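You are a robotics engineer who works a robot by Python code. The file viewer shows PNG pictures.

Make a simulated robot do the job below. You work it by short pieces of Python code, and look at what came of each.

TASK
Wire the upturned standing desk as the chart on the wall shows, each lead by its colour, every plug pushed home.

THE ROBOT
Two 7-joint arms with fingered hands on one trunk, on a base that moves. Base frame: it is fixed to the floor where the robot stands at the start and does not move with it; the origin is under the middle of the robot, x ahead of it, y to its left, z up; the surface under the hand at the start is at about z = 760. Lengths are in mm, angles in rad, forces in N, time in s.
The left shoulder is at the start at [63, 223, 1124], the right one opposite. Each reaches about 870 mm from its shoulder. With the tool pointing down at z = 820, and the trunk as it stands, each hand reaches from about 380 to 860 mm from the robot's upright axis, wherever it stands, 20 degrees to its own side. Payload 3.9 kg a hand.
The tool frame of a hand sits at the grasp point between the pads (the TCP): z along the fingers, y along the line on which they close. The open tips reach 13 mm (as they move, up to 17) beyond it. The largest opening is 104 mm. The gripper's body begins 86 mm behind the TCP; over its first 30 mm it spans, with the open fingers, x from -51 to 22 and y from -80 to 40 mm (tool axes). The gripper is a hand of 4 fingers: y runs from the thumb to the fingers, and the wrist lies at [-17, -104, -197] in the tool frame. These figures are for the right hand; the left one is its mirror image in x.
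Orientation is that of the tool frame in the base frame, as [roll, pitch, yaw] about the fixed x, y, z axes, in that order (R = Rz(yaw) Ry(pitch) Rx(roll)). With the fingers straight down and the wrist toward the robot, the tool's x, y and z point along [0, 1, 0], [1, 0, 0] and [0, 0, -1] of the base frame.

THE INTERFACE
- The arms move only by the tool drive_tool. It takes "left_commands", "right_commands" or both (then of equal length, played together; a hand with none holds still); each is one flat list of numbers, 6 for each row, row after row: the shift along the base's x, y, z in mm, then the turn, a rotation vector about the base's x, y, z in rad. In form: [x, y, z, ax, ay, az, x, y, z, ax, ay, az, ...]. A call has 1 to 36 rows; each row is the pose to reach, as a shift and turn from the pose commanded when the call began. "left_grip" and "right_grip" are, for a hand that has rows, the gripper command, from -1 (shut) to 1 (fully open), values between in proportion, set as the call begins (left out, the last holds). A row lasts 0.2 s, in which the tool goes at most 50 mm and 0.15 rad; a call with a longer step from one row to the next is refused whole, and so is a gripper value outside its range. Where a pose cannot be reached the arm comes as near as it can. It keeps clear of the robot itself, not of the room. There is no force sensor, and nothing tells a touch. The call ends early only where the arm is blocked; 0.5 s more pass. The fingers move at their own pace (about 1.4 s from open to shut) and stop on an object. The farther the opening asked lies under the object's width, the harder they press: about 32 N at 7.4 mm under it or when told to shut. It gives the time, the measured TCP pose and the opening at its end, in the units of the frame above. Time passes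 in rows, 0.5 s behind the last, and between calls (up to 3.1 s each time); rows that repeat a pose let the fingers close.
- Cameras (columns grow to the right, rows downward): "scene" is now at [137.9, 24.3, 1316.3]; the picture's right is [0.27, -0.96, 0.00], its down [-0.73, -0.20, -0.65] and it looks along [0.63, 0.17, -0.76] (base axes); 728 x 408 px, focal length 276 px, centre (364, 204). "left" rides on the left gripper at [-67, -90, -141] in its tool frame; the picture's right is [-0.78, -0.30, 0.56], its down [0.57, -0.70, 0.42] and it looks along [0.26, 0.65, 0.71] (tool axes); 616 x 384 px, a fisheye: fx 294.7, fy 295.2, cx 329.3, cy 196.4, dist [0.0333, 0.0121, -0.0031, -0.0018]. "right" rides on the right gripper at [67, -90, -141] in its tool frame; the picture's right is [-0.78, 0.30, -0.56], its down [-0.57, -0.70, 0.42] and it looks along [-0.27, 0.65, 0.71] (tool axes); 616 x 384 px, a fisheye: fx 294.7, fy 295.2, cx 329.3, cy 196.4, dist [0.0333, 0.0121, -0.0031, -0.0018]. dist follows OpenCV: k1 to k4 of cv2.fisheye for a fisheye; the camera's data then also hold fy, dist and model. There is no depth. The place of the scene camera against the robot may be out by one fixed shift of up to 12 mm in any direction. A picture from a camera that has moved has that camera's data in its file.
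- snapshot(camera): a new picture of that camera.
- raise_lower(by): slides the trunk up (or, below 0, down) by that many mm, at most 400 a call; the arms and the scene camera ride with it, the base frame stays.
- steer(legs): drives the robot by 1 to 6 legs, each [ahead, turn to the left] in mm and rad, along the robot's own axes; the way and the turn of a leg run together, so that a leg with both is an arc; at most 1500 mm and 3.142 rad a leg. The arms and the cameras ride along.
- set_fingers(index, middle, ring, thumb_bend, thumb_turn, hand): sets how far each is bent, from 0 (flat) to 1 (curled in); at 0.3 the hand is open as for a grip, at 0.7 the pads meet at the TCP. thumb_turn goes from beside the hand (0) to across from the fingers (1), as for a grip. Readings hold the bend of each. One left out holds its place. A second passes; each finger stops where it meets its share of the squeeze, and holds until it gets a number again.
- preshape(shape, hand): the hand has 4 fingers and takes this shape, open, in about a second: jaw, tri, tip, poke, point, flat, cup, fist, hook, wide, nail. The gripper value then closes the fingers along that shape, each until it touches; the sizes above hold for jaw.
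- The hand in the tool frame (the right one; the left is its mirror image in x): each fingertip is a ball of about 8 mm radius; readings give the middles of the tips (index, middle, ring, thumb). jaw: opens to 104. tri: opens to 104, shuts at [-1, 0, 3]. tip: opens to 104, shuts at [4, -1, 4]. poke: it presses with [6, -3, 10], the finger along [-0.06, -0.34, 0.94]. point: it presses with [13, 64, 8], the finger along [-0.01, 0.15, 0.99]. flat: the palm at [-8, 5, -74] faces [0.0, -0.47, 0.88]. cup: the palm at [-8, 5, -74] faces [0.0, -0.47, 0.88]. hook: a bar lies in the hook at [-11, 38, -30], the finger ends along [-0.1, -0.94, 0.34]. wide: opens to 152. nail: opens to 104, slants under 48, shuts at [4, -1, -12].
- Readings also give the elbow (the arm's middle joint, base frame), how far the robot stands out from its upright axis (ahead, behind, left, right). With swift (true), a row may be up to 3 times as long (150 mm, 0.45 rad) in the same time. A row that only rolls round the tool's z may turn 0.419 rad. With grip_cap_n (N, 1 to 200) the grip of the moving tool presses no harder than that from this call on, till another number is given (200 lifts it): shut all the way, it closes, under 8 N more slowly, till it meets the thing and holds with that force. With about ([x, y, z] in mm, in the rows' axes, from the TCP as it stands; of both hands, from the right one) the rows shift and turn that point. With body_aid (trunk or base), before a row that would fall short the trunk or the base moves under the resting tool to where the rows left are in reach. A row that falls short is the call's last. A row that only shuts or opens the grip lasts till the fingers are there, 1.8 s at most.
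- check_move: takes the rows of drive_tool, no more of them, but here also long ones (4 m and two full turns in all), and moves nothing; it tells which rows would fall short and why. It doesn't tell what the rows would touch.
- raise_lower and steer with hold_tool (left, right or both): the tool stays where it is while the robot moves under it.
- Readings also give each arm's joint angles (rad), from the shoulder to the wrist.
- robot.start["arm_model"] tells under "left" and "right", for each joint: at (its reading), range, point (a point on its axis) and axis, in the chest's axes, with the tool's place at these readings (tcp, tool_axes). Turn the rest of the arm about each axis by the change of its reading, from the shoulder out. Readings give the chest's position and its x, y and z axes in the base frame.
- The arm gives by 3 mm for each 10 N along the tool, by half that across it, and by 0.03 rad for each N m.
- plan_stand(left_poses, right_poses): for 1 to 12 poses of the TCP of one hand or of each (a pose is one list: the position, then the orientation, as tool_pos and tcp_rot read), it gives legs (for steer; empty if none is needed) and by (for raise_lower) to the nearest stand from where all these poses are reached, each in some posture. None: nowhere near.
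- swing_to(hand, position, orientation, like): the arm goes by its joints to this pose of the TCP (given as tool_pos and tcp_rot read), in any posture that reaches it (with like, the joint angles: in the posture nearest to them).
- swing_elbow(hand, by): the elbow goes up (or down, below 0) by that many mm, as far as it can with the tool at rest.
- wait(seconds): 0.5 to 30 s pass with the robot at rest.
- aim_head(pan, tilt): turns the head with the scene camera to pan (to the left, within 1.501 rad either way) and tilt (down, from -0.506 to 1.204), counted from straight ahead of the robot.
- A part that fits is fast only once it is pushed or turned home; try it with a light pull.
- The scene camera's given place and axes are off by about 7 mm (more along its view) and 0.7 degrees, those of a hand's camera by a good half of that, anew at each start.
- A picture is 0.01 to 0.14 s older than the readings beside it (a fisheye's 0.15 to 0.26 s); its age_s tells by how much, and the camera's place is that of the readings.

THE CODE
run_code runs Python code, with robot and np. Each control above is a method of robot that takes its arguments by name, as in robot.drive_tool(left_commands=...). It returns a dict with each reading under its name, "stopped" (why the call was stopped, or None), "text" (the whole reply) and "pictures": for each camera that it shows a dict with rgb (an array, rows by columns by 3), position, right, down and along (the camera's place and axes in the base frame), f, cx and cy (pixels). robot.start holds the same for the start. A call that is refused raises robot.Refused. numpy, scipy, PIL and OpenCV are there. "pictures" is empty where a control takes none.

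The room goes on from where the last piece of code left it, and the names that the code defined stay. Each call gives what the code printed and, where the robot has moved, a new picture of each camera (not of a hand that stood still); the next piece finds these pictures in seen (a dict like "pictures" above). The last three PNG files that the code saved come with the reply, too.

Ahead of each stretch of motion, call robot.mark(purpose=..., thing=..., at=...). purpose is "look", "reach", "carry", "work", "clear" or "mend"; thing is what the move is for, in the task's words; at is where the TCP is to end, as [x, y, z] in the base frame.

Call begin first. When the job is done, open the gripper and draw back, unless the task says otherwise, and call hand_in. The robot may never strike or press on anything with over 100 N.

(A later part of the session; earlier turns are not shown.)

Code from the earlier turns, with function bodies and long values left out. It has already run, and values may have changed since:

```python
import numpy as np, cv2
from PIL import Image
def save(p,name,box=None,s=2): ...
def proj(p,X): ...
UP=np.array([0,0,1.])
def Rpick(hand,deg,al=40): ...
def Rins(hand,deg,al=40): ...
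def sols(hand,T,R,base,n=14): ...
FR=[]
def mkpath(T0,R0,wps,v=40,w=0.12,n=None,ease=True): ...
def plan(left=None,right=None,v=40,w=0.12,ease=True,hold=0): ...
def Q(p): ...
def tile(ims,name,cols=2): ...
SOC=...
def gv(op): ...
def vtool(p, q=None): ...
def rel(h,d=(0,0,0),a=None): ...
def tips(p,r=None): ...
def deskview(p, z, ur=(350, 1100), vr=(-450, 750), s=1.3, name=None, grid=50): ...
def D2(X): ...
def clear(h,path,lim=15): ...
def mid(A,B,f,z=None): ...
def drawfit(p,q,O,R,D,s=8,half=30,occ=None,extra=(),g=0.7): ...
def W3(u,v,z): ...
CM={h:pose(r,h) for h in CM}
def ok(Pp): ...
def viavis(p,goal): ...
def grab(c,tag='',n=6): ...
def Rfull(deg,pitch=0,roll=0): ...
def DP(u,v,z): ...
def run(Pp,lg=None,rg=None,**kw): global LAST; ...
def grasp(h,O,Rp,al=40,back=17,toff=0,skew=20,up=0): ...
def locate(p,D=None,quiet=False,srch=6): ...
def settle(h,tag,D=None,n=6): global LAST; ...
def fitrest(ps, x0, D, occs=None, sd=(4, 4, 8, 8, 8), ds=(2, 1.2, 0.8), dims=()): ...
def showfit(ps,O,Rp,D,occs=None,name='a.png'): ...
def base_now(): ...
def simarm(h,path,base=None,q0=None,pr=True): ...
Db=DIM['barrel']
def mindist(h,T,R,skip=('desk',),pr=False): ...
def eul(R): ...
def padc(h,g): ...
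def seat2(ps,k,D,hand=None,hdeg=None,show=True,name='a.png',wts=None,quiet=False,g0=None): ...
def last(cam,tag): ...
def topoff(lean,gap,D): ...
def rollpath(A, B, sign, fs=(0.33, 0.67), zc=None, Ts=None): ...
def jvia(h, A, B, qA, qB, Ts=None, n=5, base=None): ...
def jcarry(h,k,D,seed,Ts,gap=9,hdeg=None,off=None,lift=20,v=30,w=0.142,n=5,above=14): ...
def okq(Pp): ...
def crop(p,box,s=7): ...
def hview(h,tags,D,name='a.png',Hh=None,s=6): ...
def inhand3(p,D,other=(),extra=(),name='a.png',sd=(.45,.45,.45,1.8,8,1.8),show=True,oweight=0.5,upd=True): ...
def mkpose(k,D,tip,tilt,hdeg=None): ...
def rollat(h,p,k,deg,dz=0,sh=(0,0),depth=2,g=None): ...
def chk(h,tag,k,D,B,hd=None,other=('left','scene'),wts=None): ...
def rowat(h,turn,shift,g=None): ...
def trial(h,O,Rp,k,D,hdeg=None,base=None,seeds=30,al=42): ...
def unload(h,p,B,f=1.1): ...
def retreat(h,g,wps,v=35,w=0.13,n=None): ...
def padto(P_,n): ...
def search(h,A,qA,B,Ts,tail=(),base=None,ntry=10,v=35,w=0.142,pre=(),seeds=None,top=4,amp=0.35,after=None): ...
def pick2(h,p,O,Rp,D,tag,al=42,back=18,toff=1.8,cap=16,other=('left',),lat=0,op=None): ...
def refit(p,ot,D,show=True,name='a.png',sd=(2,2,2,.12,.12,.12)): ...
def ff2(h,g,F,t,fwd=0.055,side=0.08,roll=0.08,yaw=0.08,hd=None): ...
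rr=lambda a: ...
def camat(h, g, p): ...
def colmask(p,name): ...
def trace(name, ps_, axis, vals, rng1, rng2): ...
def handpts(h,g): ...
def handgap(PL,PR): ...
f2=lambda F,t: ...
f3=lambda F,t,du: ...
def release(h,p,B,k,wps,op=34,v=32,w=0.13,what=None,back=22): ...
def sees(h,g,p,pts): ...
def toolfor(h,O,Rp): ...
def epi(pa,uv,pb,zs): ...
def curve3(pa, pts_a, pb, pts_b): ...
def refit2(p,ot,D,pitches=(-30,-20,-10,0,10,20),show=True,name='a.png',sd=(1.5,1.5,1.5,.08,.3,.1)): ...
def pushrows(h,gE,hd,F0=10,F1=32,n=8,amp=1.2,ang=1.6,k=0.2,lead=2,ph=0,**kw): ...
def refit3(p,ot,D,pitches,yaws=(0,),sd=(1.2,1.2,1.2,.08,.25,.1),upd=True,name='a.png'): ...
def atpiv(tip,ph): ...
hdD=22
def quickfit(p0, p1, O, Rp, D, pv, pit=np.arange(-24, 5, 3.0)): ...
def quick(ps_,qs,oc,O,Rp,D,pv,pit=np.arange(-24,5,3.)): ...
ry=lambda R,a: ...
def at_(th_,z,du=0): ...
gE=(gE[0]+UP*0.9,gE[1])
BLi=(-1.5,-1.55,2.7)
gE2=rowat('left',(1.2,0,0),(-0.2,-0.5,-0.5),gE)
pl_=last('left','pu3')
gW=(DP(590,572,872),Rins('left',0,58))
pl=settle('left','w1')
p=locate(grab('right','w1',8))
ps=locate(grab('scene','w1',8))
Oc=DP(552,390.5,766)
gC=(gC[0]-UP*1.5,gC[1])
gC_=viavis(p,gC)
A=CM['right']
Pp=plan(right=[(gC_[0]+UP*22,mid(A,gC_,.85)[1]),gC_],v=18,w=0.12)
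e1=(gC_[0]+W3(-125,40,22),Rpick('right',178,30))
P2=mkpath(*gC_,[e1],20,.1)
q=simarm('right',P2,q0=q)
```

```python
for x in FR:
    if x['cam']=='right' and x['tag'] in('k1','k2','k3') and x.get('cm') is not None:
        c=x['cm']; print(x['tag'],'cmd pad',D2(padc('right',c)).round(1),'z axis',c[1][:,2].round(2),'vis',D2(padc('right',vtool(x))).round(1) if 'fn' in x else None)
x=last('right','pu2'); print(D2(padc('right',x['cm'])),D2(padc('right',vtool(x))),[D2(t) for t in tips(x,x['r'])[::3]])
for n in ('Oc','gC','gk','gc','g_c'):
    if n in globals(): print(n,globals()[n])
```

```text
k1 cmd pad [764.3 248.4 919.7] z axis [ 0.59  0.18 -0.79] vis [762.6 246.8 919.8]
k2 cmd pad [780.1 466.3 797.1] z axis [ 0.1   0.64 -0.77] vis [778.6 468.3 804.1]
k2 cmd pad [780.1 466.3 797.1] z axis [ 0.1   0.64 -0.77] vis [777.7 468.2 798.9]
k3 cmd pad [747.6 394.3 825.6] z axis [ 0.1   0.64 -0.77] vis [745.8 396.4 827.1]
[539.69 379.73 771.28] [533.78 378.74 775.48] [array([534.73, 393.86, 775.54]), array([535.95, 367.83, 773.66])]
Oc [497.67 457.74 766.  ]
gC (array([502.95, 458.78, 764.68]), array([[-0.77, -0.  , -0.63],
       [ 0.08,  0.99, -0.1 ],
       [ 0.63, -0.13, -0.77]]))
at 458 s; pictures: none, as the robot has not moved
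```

```python
Oc=DP(566,393.3,769.6); gC=grasp('right',Oc,Rfull(196),28,0,0,14)
gC_=viavis(p,gC); print([D2(gC[0]+gC[1]@np.array(t)) for t in ((7.1,3.9,4.9),(0.1,-6.3,2.8))])
A=CM['right']; up=(gC_[0]+UP*12,gC_[1]); Pp=plan(right=[(gC_[0]+UP*28,mid(A,gC_,.85)[1]),up],v=18,w=0.12); q=simarm('right',Pp['right']); clear('right',Pp['right']); assert ok(Pp)
robot.mark(purpose='reach',thing='pink lead, to draw it out of the tangle',at=[float(x) for x in gC_[0]])
run(Pp)
p=settle('right','pk1'); pl=locate(grab('left','pk1',6))
PK=trace('pink',[p,pl],0,[535,545,555,565,575],(375,415),(762,790)); print([D2(t) for t in tips(p)[::3]]); save(p,'a.png',(220,150,440,340),5); save(pl,'b.png',(280,60,420,240),6)
```

```text
[array([562.95, 398.47, 769.51]), array([569.29, 387.65, 769.02])]
right fail [] margin 0.10 worst (126, 'fore', 'SUPPLY', 5) end q [ 1.88  0.48 -2.47  1.65  0.73  0.49  1.58] elbow [ 567.  156. 1218.]
clear right []
right pos [520.9 465.4 780.7] err [ 0.32  0.7  -0.23] rot err mrad [ 4. -1. -1.] open 24.0 idx [ 7.7 19.   4.4] thumb [ -0.2 -20.7   3.2] elbow [569.9, 156.3, 1215.6] q [1.871, 0.49, -2.456, 1.641, 0.709, 0.483, 1.59] chest z 1119.4
locate right 78 med px 0.1 1 dev [-1.6 -2.8  0.8 -4.7  4.9 -5.5] sd [0.2  0.14 0.09]
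vis-cmd (u,v,z) [-4.17 -1.09  1.55] rot mrad [-2.6  5.5 -4.1]
locate left 86 med px 0.11 2 dev [-0.3 -0.7  1.5  0.2  0.7  0.7] sd [0.21 0.11 0.19]
[535. 388. 766.] -3.9 | [545. 389. 766.] -4.1 | [555. 390. 766.] -4.4 | [565. 393. 766.] -3.7 | [575. 395. 768.] 5.2 | 
[array([564.2 , 412.98, 780.61]), array([568.36, 372.7 , 781.32])]
at 460 s; pictures: scene, right, a.png, b.png
```

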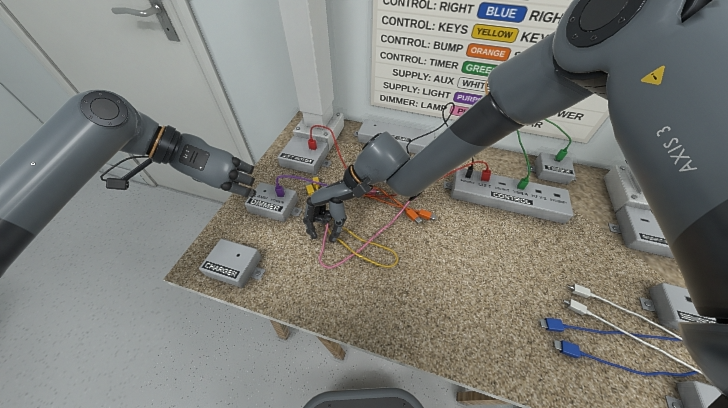

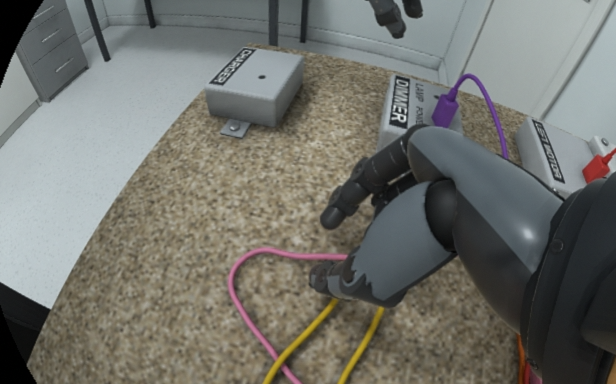

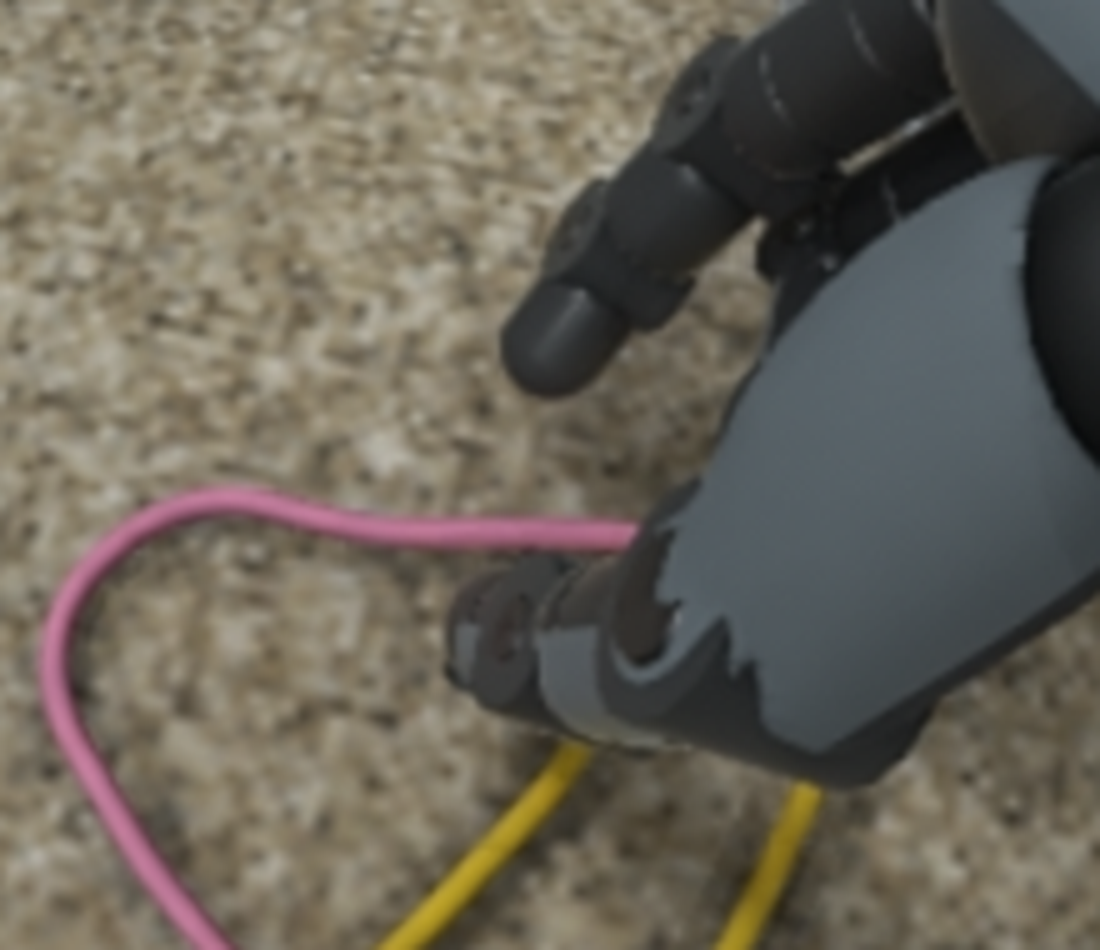

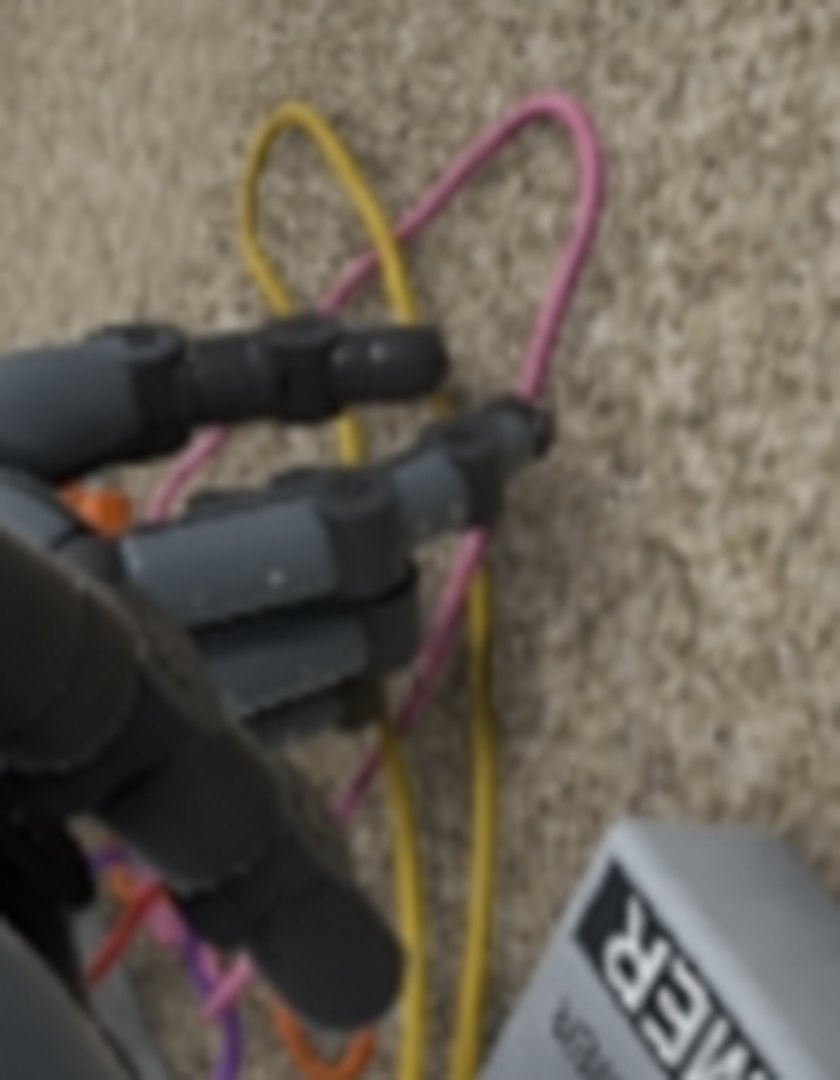

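```python
g=viavis(p,gC); run(plan(right=[g],v=7,ease=False),rg=gv(16)); run({'right':[g]},rg=-1,grip_cap_n=10)
e0=rel('right',W3(-45,10,16))
robot.mark(purpose='work',thing='draw the pink lead out of the tangle',at=[float(x) for x in e0[0]])
run(plan(right=[rel('right',W3(-3,0,9)),e0],v=12))
p=settle('right','pk2'); pl=locate(grab('left','pk2',6)); ps=grab('scene','pk2',6)
save(p,'a.png',s=2.5); save(pl,'b.png',(270,60,420,300),5)
```

```text
right pos [521.9 465.5 771.5] err [1.65 0.22 2.16] rot err mrad [ 0. -4.  2.] open 17.7 idx [ 8.5 12.5  2.6] thumb [  0.9 -13.6   2.1] elbow [567.9, 158.8, 1209.2] q [1.852, 0.469, -2.459, 1.614, 0.705, 0.483, 1.587] chest z 1119.4
right pos [520.4 464.8 772.3] err [ 0.15 -0.48  2.96] rot err mrad [-2. -4.  2.] open 0.1 idx [7.6 1.5 3.9] thumb [-0.6 -7.8  2.9] elbow [568.6, 157.5, 1208.8] q [1.857, 0.471, -2.461, 1.618, 0.705, 0.485, 1.59] chest z 1119.9
right pos [475.8 471.1 785.9] err [1.46 1.64 0.56] rot err mrad [ 0. -4.  2.] open 0.1 idx [7.6 1.5 3.9] thumb [-0.4 -6.5  3.4] elbow [566.9, 150.8, 1221.8] q [1.885, 0.506, -2.375, 1.77, 0.714, 0.342, 1.581] chest z 1119.2
locate right 56 med px 0.09 2 dev [-0.4 -2.7  0.6 -1.2  1.2 -1. ] sd [0.23 0.18 0.13]
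vis-cmd (u,v,z) [-3.14 -2.06  2.1 ] rot mrad [-3.6 -3.3  1.7]
locate left 84 med px 0.09 2 dev [-0.1 -0.5  1.5 -0.   1.2  0.7] sd [0.21 0.12 0.2 ]
at 464 s; pictures: scene, right, a.png, b.png
```

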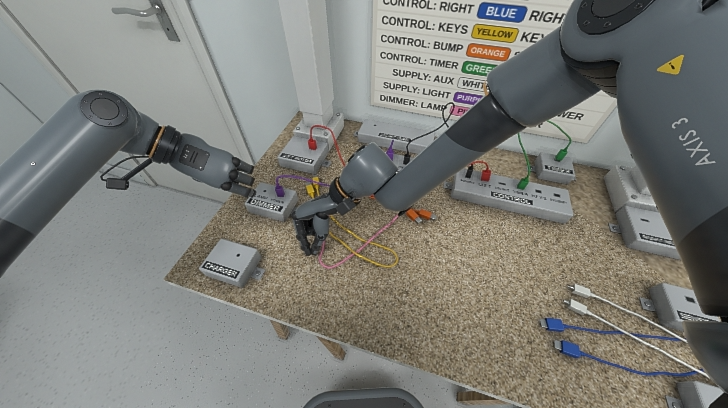

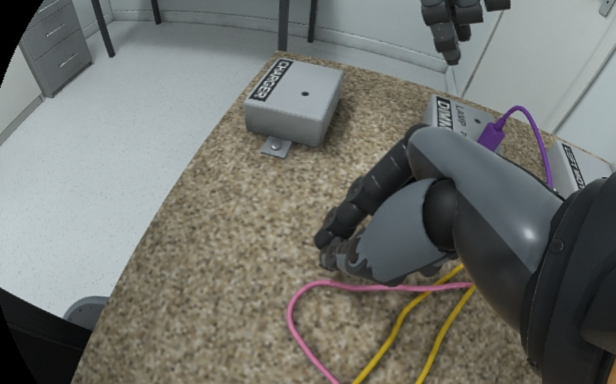

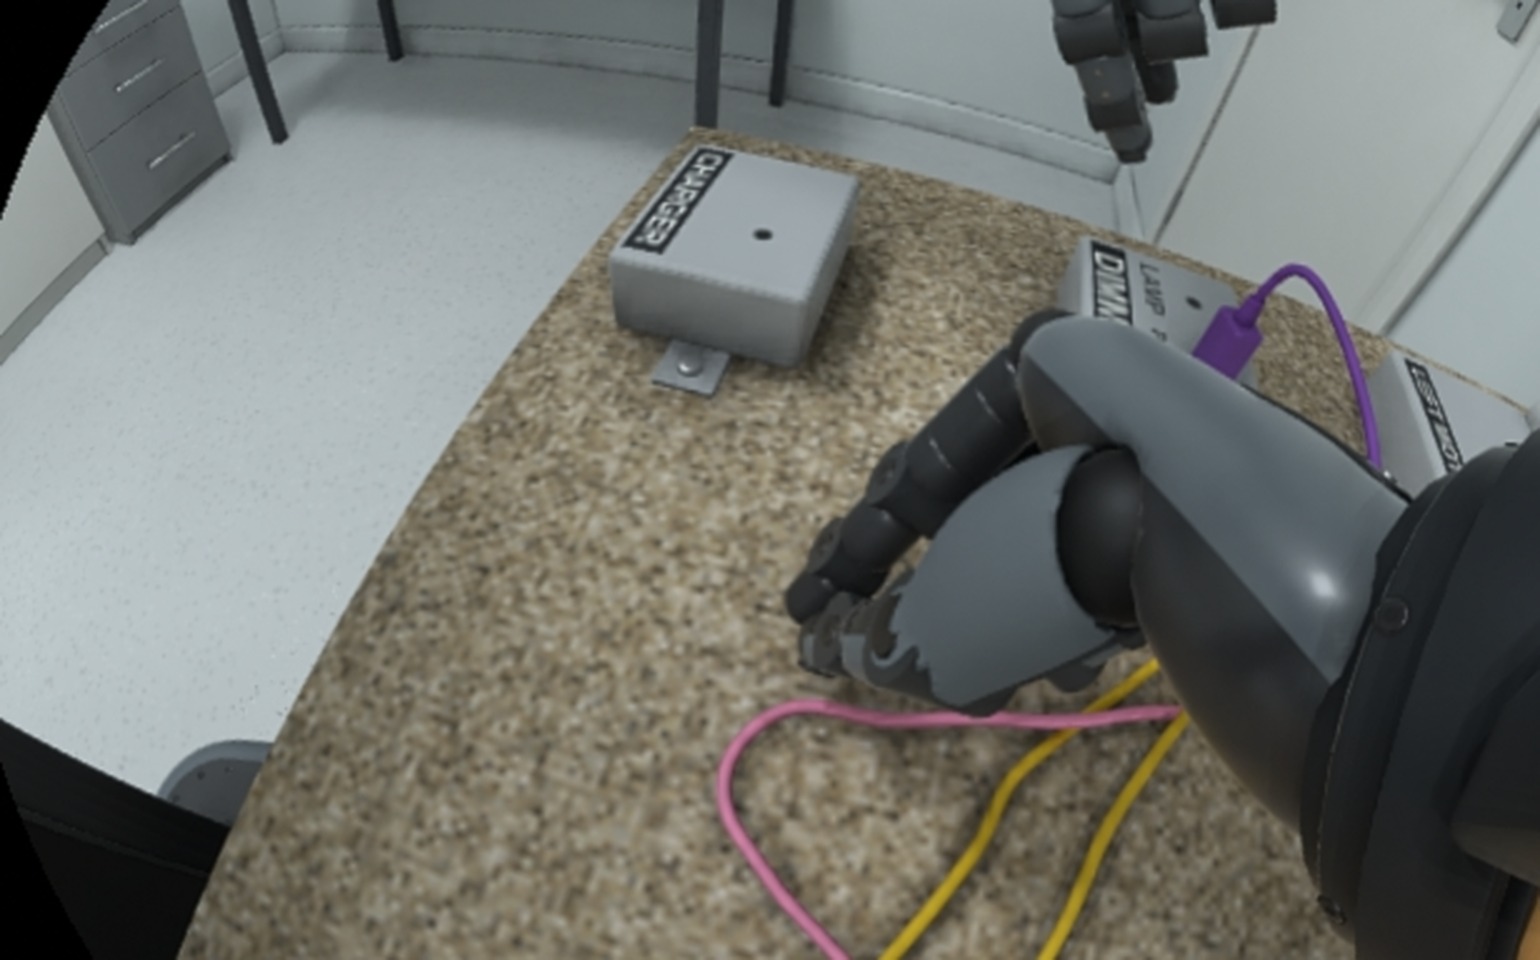

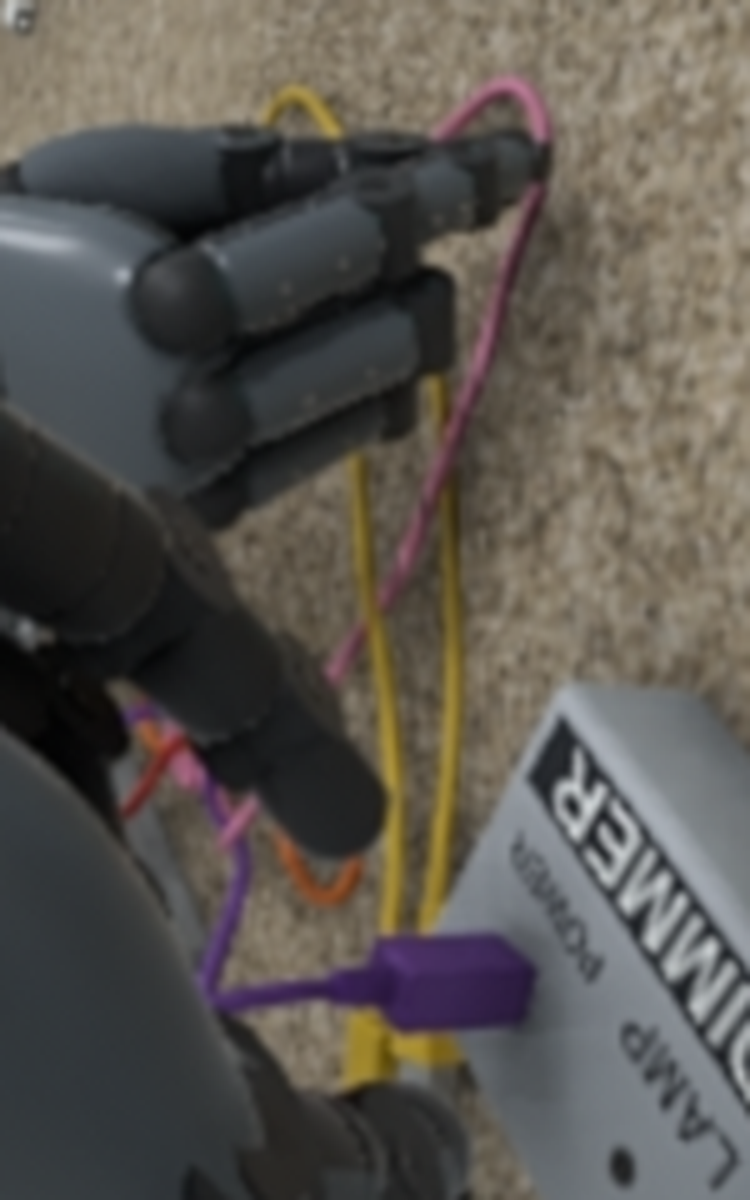

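```python
ps=locate(ps)
V=[last('left','pf12'),last('left','pf6'),last('scene','pf5'),last('left','w1')]
print('pink'); trace('pink',V[:3],0,range(590,730,12),(380,440),(762,810))
print('yellow YR'); trace('yellow',V[:3],1,range(340,480,15),(612,720),(762,790))
print('purple'); trace('purple',[V[0],V[2],ps,p],1,range(380,530,15),(640,760),(762,890))
deskview(last('scene','pf5'),767,(480,820),(150,540),3,'a.png',20); save(last('left','pf12'),'b.png',(290,0,520,260),4)
```

```text
locate scene 429 med px 0.05 0 dev [ 1.1 -2.  -0.4  0.6 -0.4  1.2] sd [0.26 0.26 0.16]
pink
[590. 423. 787.] 40.5 | [602. 439. 801.] 34.3 | [614. 439. 801.] 26.1 | [626. 422. 809.] 18.5 | [638. 407. 809.] 9.0 | [650. 397. 805.] 6.5 | [662. 387. 801.] 4.8 | [674. 396. 798.] 4.1 | [686. 421. 794.] -0.4 | [698. 417. 789.] -4.4 | [710. 410. 785.] -4.7 | [722. 402. 780.] -4.8 | 
yellow YR
[612. 340. 766.] 7.0 | [613. 355. 769.] 0.4 | [617. 370. 772.] -1.6 | [627. 385. 773.] -2.4 | [627. 400. 777.] -0.4 | [636. 415. 777.] -0.8 | [639. 430. 762.] -0.3 | [662. 445. 762.] -2.6 | [689. 460. 762.] -4.8 | [694. 475. 766.] -17.6 | 
purple
[667. 380. 881.] 66.6 | [651. 395. 885.] 47.8 | [640. 410. 878.] 38.8 | [653. 425. 855.] 28.4 | [641. 440. 859.] 8.9 | [641. 455. 861.] 26.9 | [683. 470. 822.] 12.8 | [682. 485. 826.] 13.1 | [670. 500. 840.] 2.7 | [708. 515. 805.] 1.6 |
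at 464 s; pictures: a.png, b.png
```

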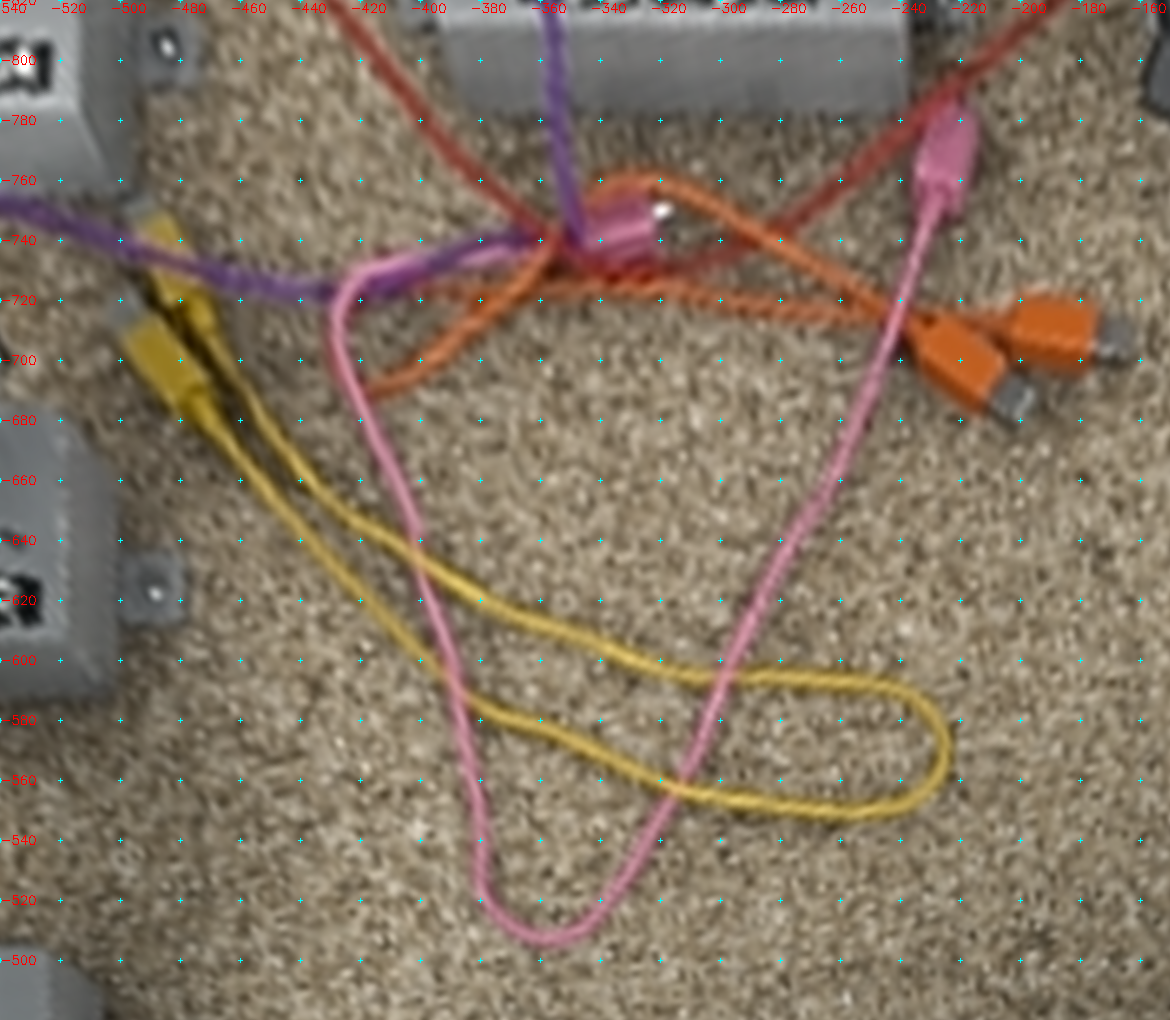

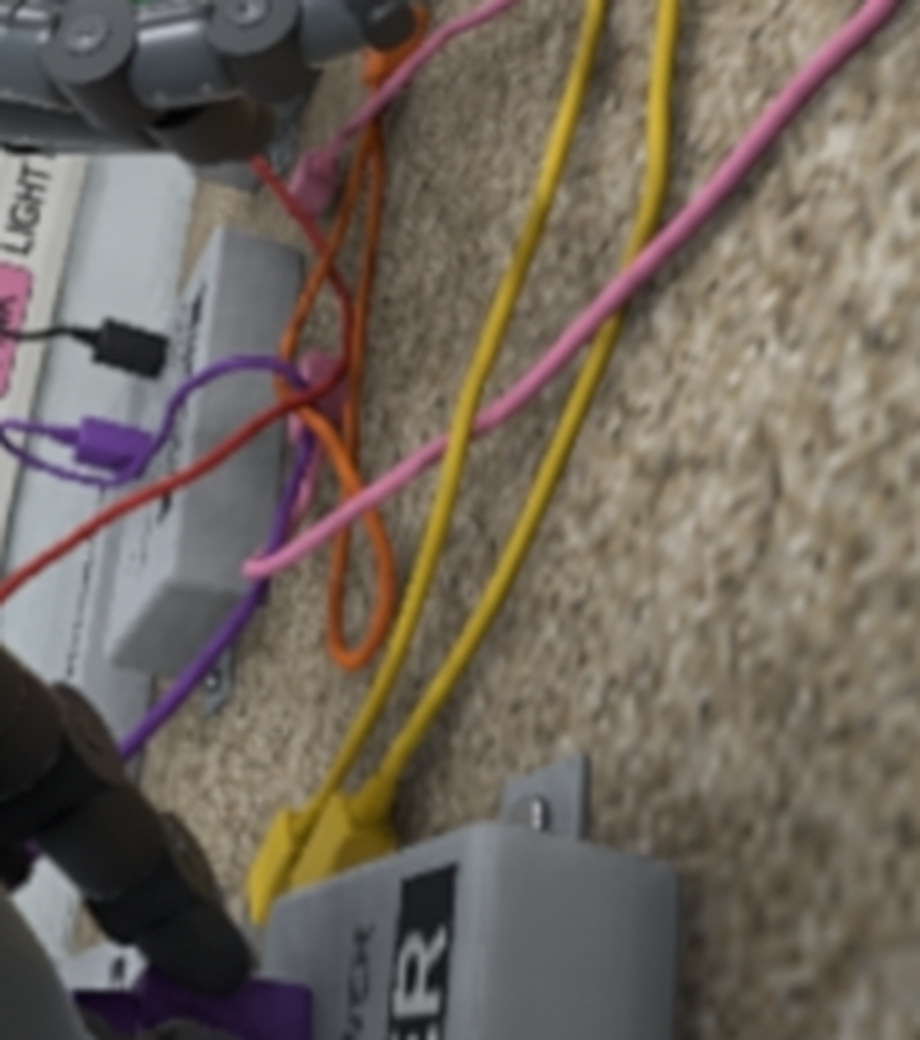

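```python
V=[last('right','pu6'),last('right','pf5'),last('scene','pf5'),last('left','pf5')]
print('red'); RD=trace('red',V[1:],1,range(200,330,12),(720,800),(762,810))
x=last('right','pf5'); s_=last('scene','pf5')
O3,R3=fitrest([x,s_],[*DP(780,222,0)[:2],-5,0,0],Db); showfit([x,s_],O3,R3,Db,[[],[]]) if False else None
tile([drawfit(x,Q(x),O3,R3,Db,4,80,None),drawfit(s_,Q(s_),O3,R3,Db,16,20,None)],'a.png')
for al in (30,40):
    g=grasp('left',O3,R3,al,18,3,14); print(al,mindist('left',*g),[D2(g[0]+g[1]@np.array(t)).round(0) for t in ((-8.5,21.6,5),(0,-24.8,3.1),(34,22,-40))],[(s[0].round(2),round(s[2],2)) for s in sorted(sols('left',*g,base_now(),20),key=lambda s:-s[2])[:2]])
```

```text
red
[769. 200. 809.] -8.1 | [761. 212. 806.] -8.8 | [754. 224. 802.] -8.4 | [752. 236. 795.] -8.4 | [749. 248. 788.] -7.5 | [744. 260. 782.] -7.6 | [738. 272. 776.] -7.3 | [745. 284. 766.] -4.1 | [742. 296. 762.] -6.3 | [734. 308. 765.] -5.6 | [731. 320. 766.] -6.1 | 
O [742.44 317.44 768.74] desk [776.87 220.12 768.74] dir -8.5 pitch(nose down) 4.7 roll 5.1
score 50.4 {}
30 (12.9, 'idxDIP', 'SUPPLY') [array([766., 247., 774.]), array([755., 201., 772.]), array([708., 250., 796.])] [(array([ 1.39, -0.1 , -1.37,  0.83, -2.52,  1.61, -0.57]), np.float64(0.31)), (array([ 1.51, -0.11, -1.57,  0.8 , -2.27,  1.53, -0.5 ]), np.float64(0.29))]
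40 (13.4, 'ringPIP', 'desk') [array([766., 247., 774.]), array([755., 201., 772.]), array([705., 252., 786.])] [(array([ 1.48, -0.03, -1.58,  0.99, -2.4 ,  1.5 , -0.29]), np.float64(0.38)), (array([ 0.69, -0.27, -0.99,  1.03, -0.4 , -1.62,  2.53]), np.float64(0.13))]
at 464 s; pictures: a.png
```

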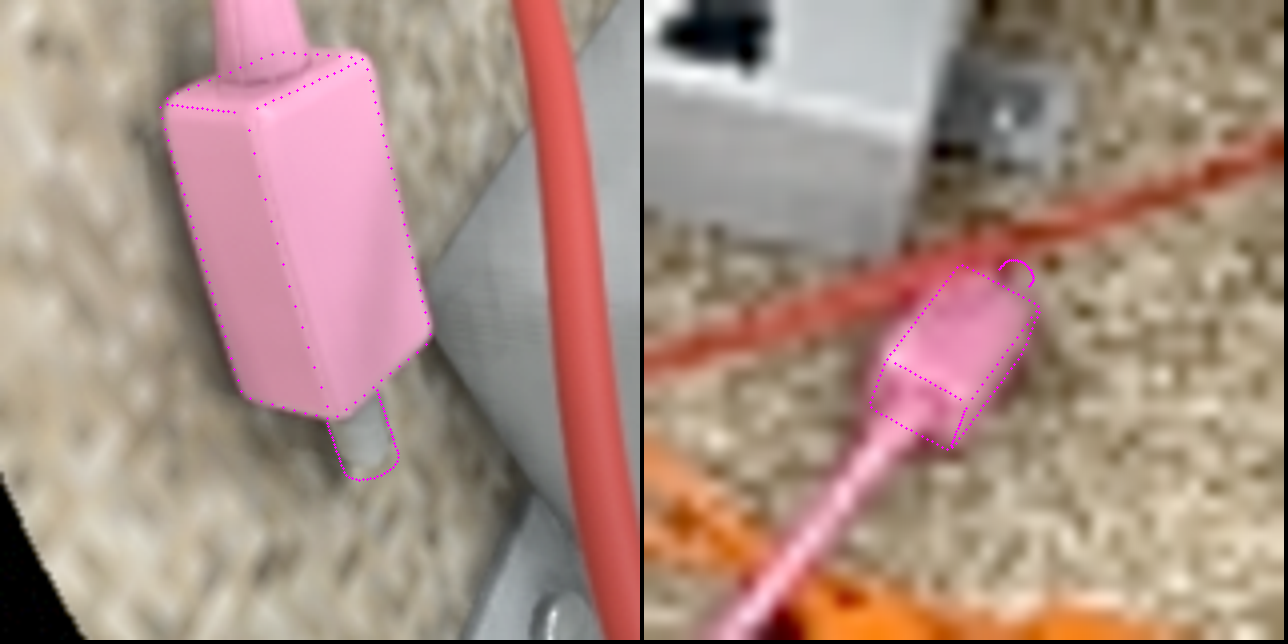

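```python
V=[last('right','pf5'),last('scene','pf5'),last('left','pf5')]
print('PiN leg'); PN=trace('pink',V,0,range(610,750,12),(215,300),(762,790))
print('PiF leg'); PF=trace('pink',V[1:],0,range(596,705,12),(380,440),(762,805))
print('YR'); YRp=trace('yellow',V[1:],1,range(340,440,12),(603,680),(762,790))
print('now PiF'); trace('pink',[last('left','pk2'),last('scene','pk2')],0,range(596,705,12),(380,440),(762,805))
```

```text
PiN leg
[610. 288. 772.] 59.1 | [622. 289. 762.] 62.2 | [634. 291. 762.] 66.6 | [646. 295. 787.] 46.5 | [658. 278. 782.] 47.5 | [670. 270. 762.] 32.0 | [682. 251. 773.] 0.3 | [694. 246. 773.] -4.9 | [706. 242. 773.] -5.2 | [718. 237. 774.] -1.7 | [730. 234. 773.] -4.9 | [742. 230. 773.] -10.5 | 
PiF leg
[596. 439. 805.] 33.4 | [608. 428. 798.] 28.5 | [620. 423. 796.] 23.9 | [632. 414. 805.] 18.1 | [644. 399. 805.] 11.9 | [656. 423. 799.] 8.5 | [668. 416. 795.] 4.4 | [680. 421. 798.] 1.6 | [692. 416. 796.] -3.1 | [704. 409. 791.] -3.6 | 
YR
[614. 340. 768.] 8.7 | [612. 352. 771.] 3.3 | [614. 364. 773.] -2.8 | [621. 376. 775.] 0.4 | [625. 388. 776.] -2.6 | [628. 400. 778.] 0.8 | [632. 412. 779.] 0.2 | [639. 424. 777.] -0.6 | [653. 436. 775.] -1.7 | 
now PiF
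[596. 402. 768.] 12.1 | [608. 392. 763.] 15.7 | [620. 394. 762.] 19.8 | [632. 439. 800.] 20.7 | [644. 427. 792.] 20.1 | [656. 409. 780.] 23.9 | [668. 439. 805.] 13.2 | [680. 435. 805.] 5.8 | [692. 432. 805.] 6.6 | [704. 424. 798.] 12.1 |
at 464 s; pictures: none, as the robot has not moved
```

```python
s5=last('scene','pf5'); l5=last('left','pf5'); r5=last('right','pf5'); sp=lambda L:[proj(Q(s5),DP(u,v,767)) for u,v in L]
print('PiF'); c=curve3(l5,np.array([(1148,0),(1120,62),(1095,115),(1070,155),(1045,190),(1000,255),(970,297)])/2.5,s5,sp([(520,378),(550,381),(595,388),(635,401),(660,408),(690,418),(710,428)]))
print('PiN'); c=curve3(r5,np.array([(178,0),(162,120),(158,220),(165,320),(178,420),(188,510)])/2.5,s5,sp([(595,298),(630,282),(660,263),(700,247),(715,241),(750,230)]))
print('YR'); c=curve3(l5,np.array([(1055,0),(1052,100),(1048,190),(1050,300),(1045,400),(1033,450)])/2.5,s5,sp([(595,298),(603,340),(617,378),(635,401),(650,425),(675,445),(705,470)]))
```

```text
PiF
[459.2   0. ] [571.1 384.3 766.7] t 1.5 0.2
[448.   24.8] [590.6 387.4 767. ] t 1.9 0.7
[438.  46.] [607.9 392.  768.8] t 2.4 0.5
[428.  62.] [622.1 396.  772.4] t 2.8 0.3
[418.  76.] [635.1 399.5 776.4] t 3.3 0.0
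[400. 102.] [661.6 406.4 783.9] t 4.5 0.3
[388.  118.8] [679.2 412.6 790.4] t 5.4 0.1
PiN
[71.2  0. ] [675.2 254.9 772.4] t 2.5 0.2
[64.8 48. ] [692.6 248.1 772.1] t 2.9 0.3
[63.2 88. ] [705.9 242.4 773.1] t 3.7 0.1
[ 66. 128.] [718.4 237.8 774.2] t 4.3 0.1
[ 71.2 168. ] [730.5 233.6 775.1] t 4.6 0.4
[ 75.2 204. ] [741.5 230.6 773.7] t 4.9 0.2
YR
[422.   0.] [602.9 346.4 772. ] t 1.2 0.0
[420.8  40. ] [615.1 380.6 777.2] t 2.3 0.2
[419.2  76. ] [631.4 402.6 777.5] t 3.2 0.2
[420. 120.] [652.8 428.3 773.9] t 4.3 0.0
[418. 160.] [680.9 450.2 768.7] t 5.2 0.2
[413.2 180. ] [695.7 462.7 769.3] t 5.8 0.2
at 464 s; pictures: none, as the robot has not moved
```

```python
Oc=DP(668,258,771.5); gC=grasp('right',Oc,Rfull(163),8,0,0,14); BPk=W3(-4,-1.1,1.6); gC_=(gC[0]-BPk,gC[1])
A=CM['right']; up=(gC_[0]+UP*16,gC_[1]); Pp=plan(right=[mid(A,gC_,.2,815),mid(A,gC_,.8,820),up],v=28,w=0.12); q=simarm('right',Pp['right']); clear('right',Pp['right']); assert ok(Pp)
robot.mark(purpose='reach',thing='pink lead, to lift it off the orange and yellow leads',at=[float(x) for x in gC_[0]])
run(Pp,rg=gv(18))
p=settle('right','pn1'); ps=locate(grab('scene','pn1',6)); print([D2(t) for t in tips(p)[::3]])
im=crop(p,(220,150,480,384),4).copy()
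for X in [(675.2,254.9,772.4),(692.6,248.1,772.1),(668,258,772),(650,268,771)]:
    u=(proj(Q(p),DP(*X))+.5-[220,150])*4; cv2.circle(im,(int(u[0]),int(u[1])),3,(0,255,0),-1)
Image.fromarray(im).save('a.png')
```

```text
right fail [] margin 0.18 worst (145, 'fore', 'desk', 0) end q [ 1.6   1.18 -2.17  2.08  0.41 -0.32  1.58] elbow [ 586.  -48. 1191.]
clear right []
right pos [638.3 341.2 788.7] err [ 0.59 -0.14 -0.21] rot err mrad [-2.  2. -4.] open 21.3 idx [ 7.9 17.   4.8] thumb [  0.4 -18.4   2.8] elbow [586.8, -51.1, 1192.0] q [1.593, 1.182, -2.162, 2.075, 0.419, -0.325, 1.571] chest z 1119.2
locate right 141 med px 0.27 1 dev [ 0.3 -1.8  0.8  0.2  0.8  9.6] sd [0.09 0.08 0.09]
locate right 141 med px 0.23 1 dev [ 0.2 -2.  -0.4  1.   2.9  1. ] sd [0.09 0.08 0.08]
vis-cmd (u,v,z) [-3.06 -0.75  0.95] rot mrad [-0.3  3.5 -3.5]
locate scene 423 med px 0.05 0 dev [ 1.1 -1.9 -0.4  0.6 -0.4  1.2] sd [0.29 0.25 0.17]
[array([676.93, 275.  , 786.13]), array([660.86, 242.54, 787.28])]
at 467 s; pictures: scene, right, a.png
```

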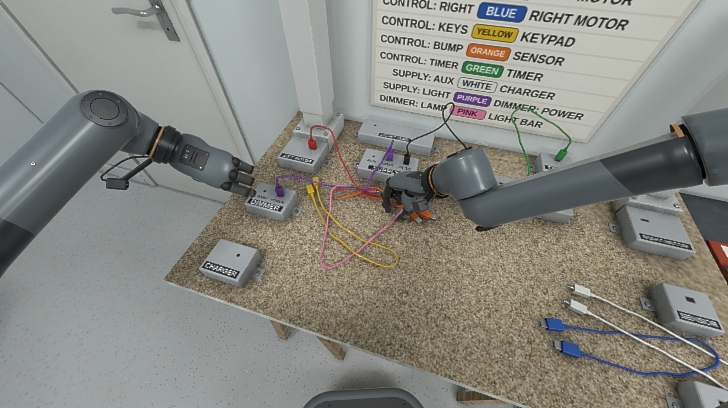

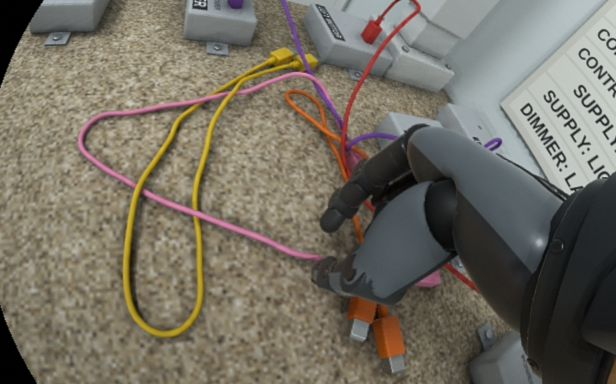

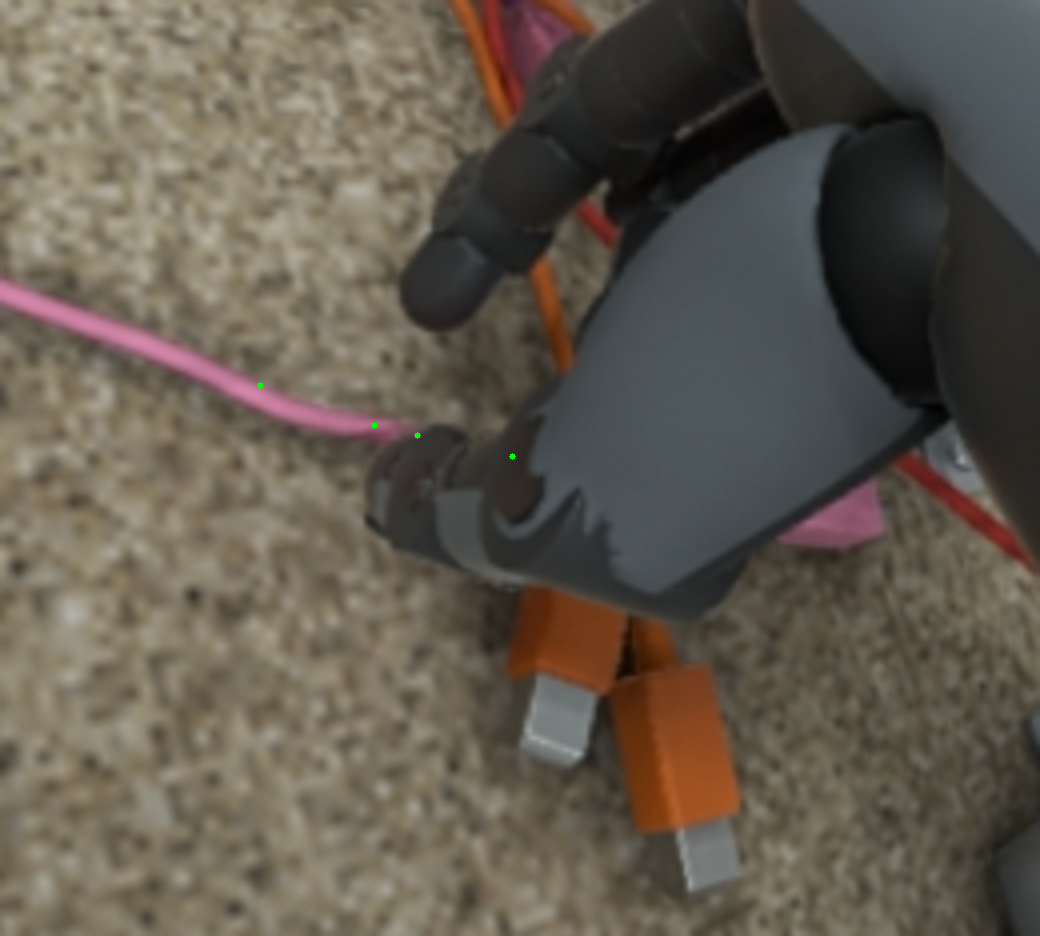

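```python
gC=grasp('right',DP(671,256.3,770.6),Rfull(166),8,0,0,14); g=viavis(p,gC)
run(plan(right=[g],v=8,ease=False),rg=gv(14)); run({'right':[g]},rg=-1,grip_cap_n=10)
e0=rel('right',W3(-22,4,30))
robot.mark(purpose='carry',thing='pink lead off the orange and yellow leads',at=[float(x) for x in DP(505,200,790)])
run(plan(right=[rel('right',W3(-2,0,16)),e0],v=12))
p=settle('right','pn2'); pl=locate(grab('left','pn2',6)); save(p,'a.png',s=2.5); save(pl,'b.png',(230,60,420,240),6)
```

```text
right pos [639.7 339.9 773.3] err [-0.38  0.11  0.65] rot err mrad [-3.  4. -5.] open 15.4 idx [8.1 9.9 3.6] thumb [  0.  -11.4   2.2] elbow [589.1, -44.5, 1178.6] q [1.552, 1.159, -2.157, 2.025, 0.393, -0.269, 1.534] chest z 1119.2
right pos [640.4 341.1 773.9] err [0.32 1.31 1.25] rot err mrad [-3.  3. -7.] open 0.1 idx [7.8 5.1 5.4] thumb [-0.3 -9.1  4.2] elbow [589.1, -44.5, 1178.6] q [1.555, 1.161, -2.159, 2.026, 0.394, -0.269, 1.534] chest z 1119.2
right pos [618.2 340.9 802.6] err [ 0.45 -0.06 -0.05] rot err mrad [-3.  3. -7.] open 0.1 idx [6.7 3.9 4.6] thumb [ 0.1 -9.3  4.4] elbow [582.6, -51.9, 1201.6] q [1.644, 1.204, -2.187, 2.145, 0.438, -0.325, 1.529] chest z 1119.2
locate right 165 med px 0.24 1 dev [-1.5 -1.8 -0.7  0.4  1.1  0.2] sd [0.09 0.08 0.07]
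vis-cmd (u,v,z) [-3.34 -0.54  0.6 ] rot mrad [-2.5  5.6 -4.5]
locate left 102 med px 0.12 2 dev [-0.2 -0.6  1.5  0.1  0.9  1.1] sd [0.17 0.11 0.18]
at 471 s; pictures: scene, right, a.png, b.png
```

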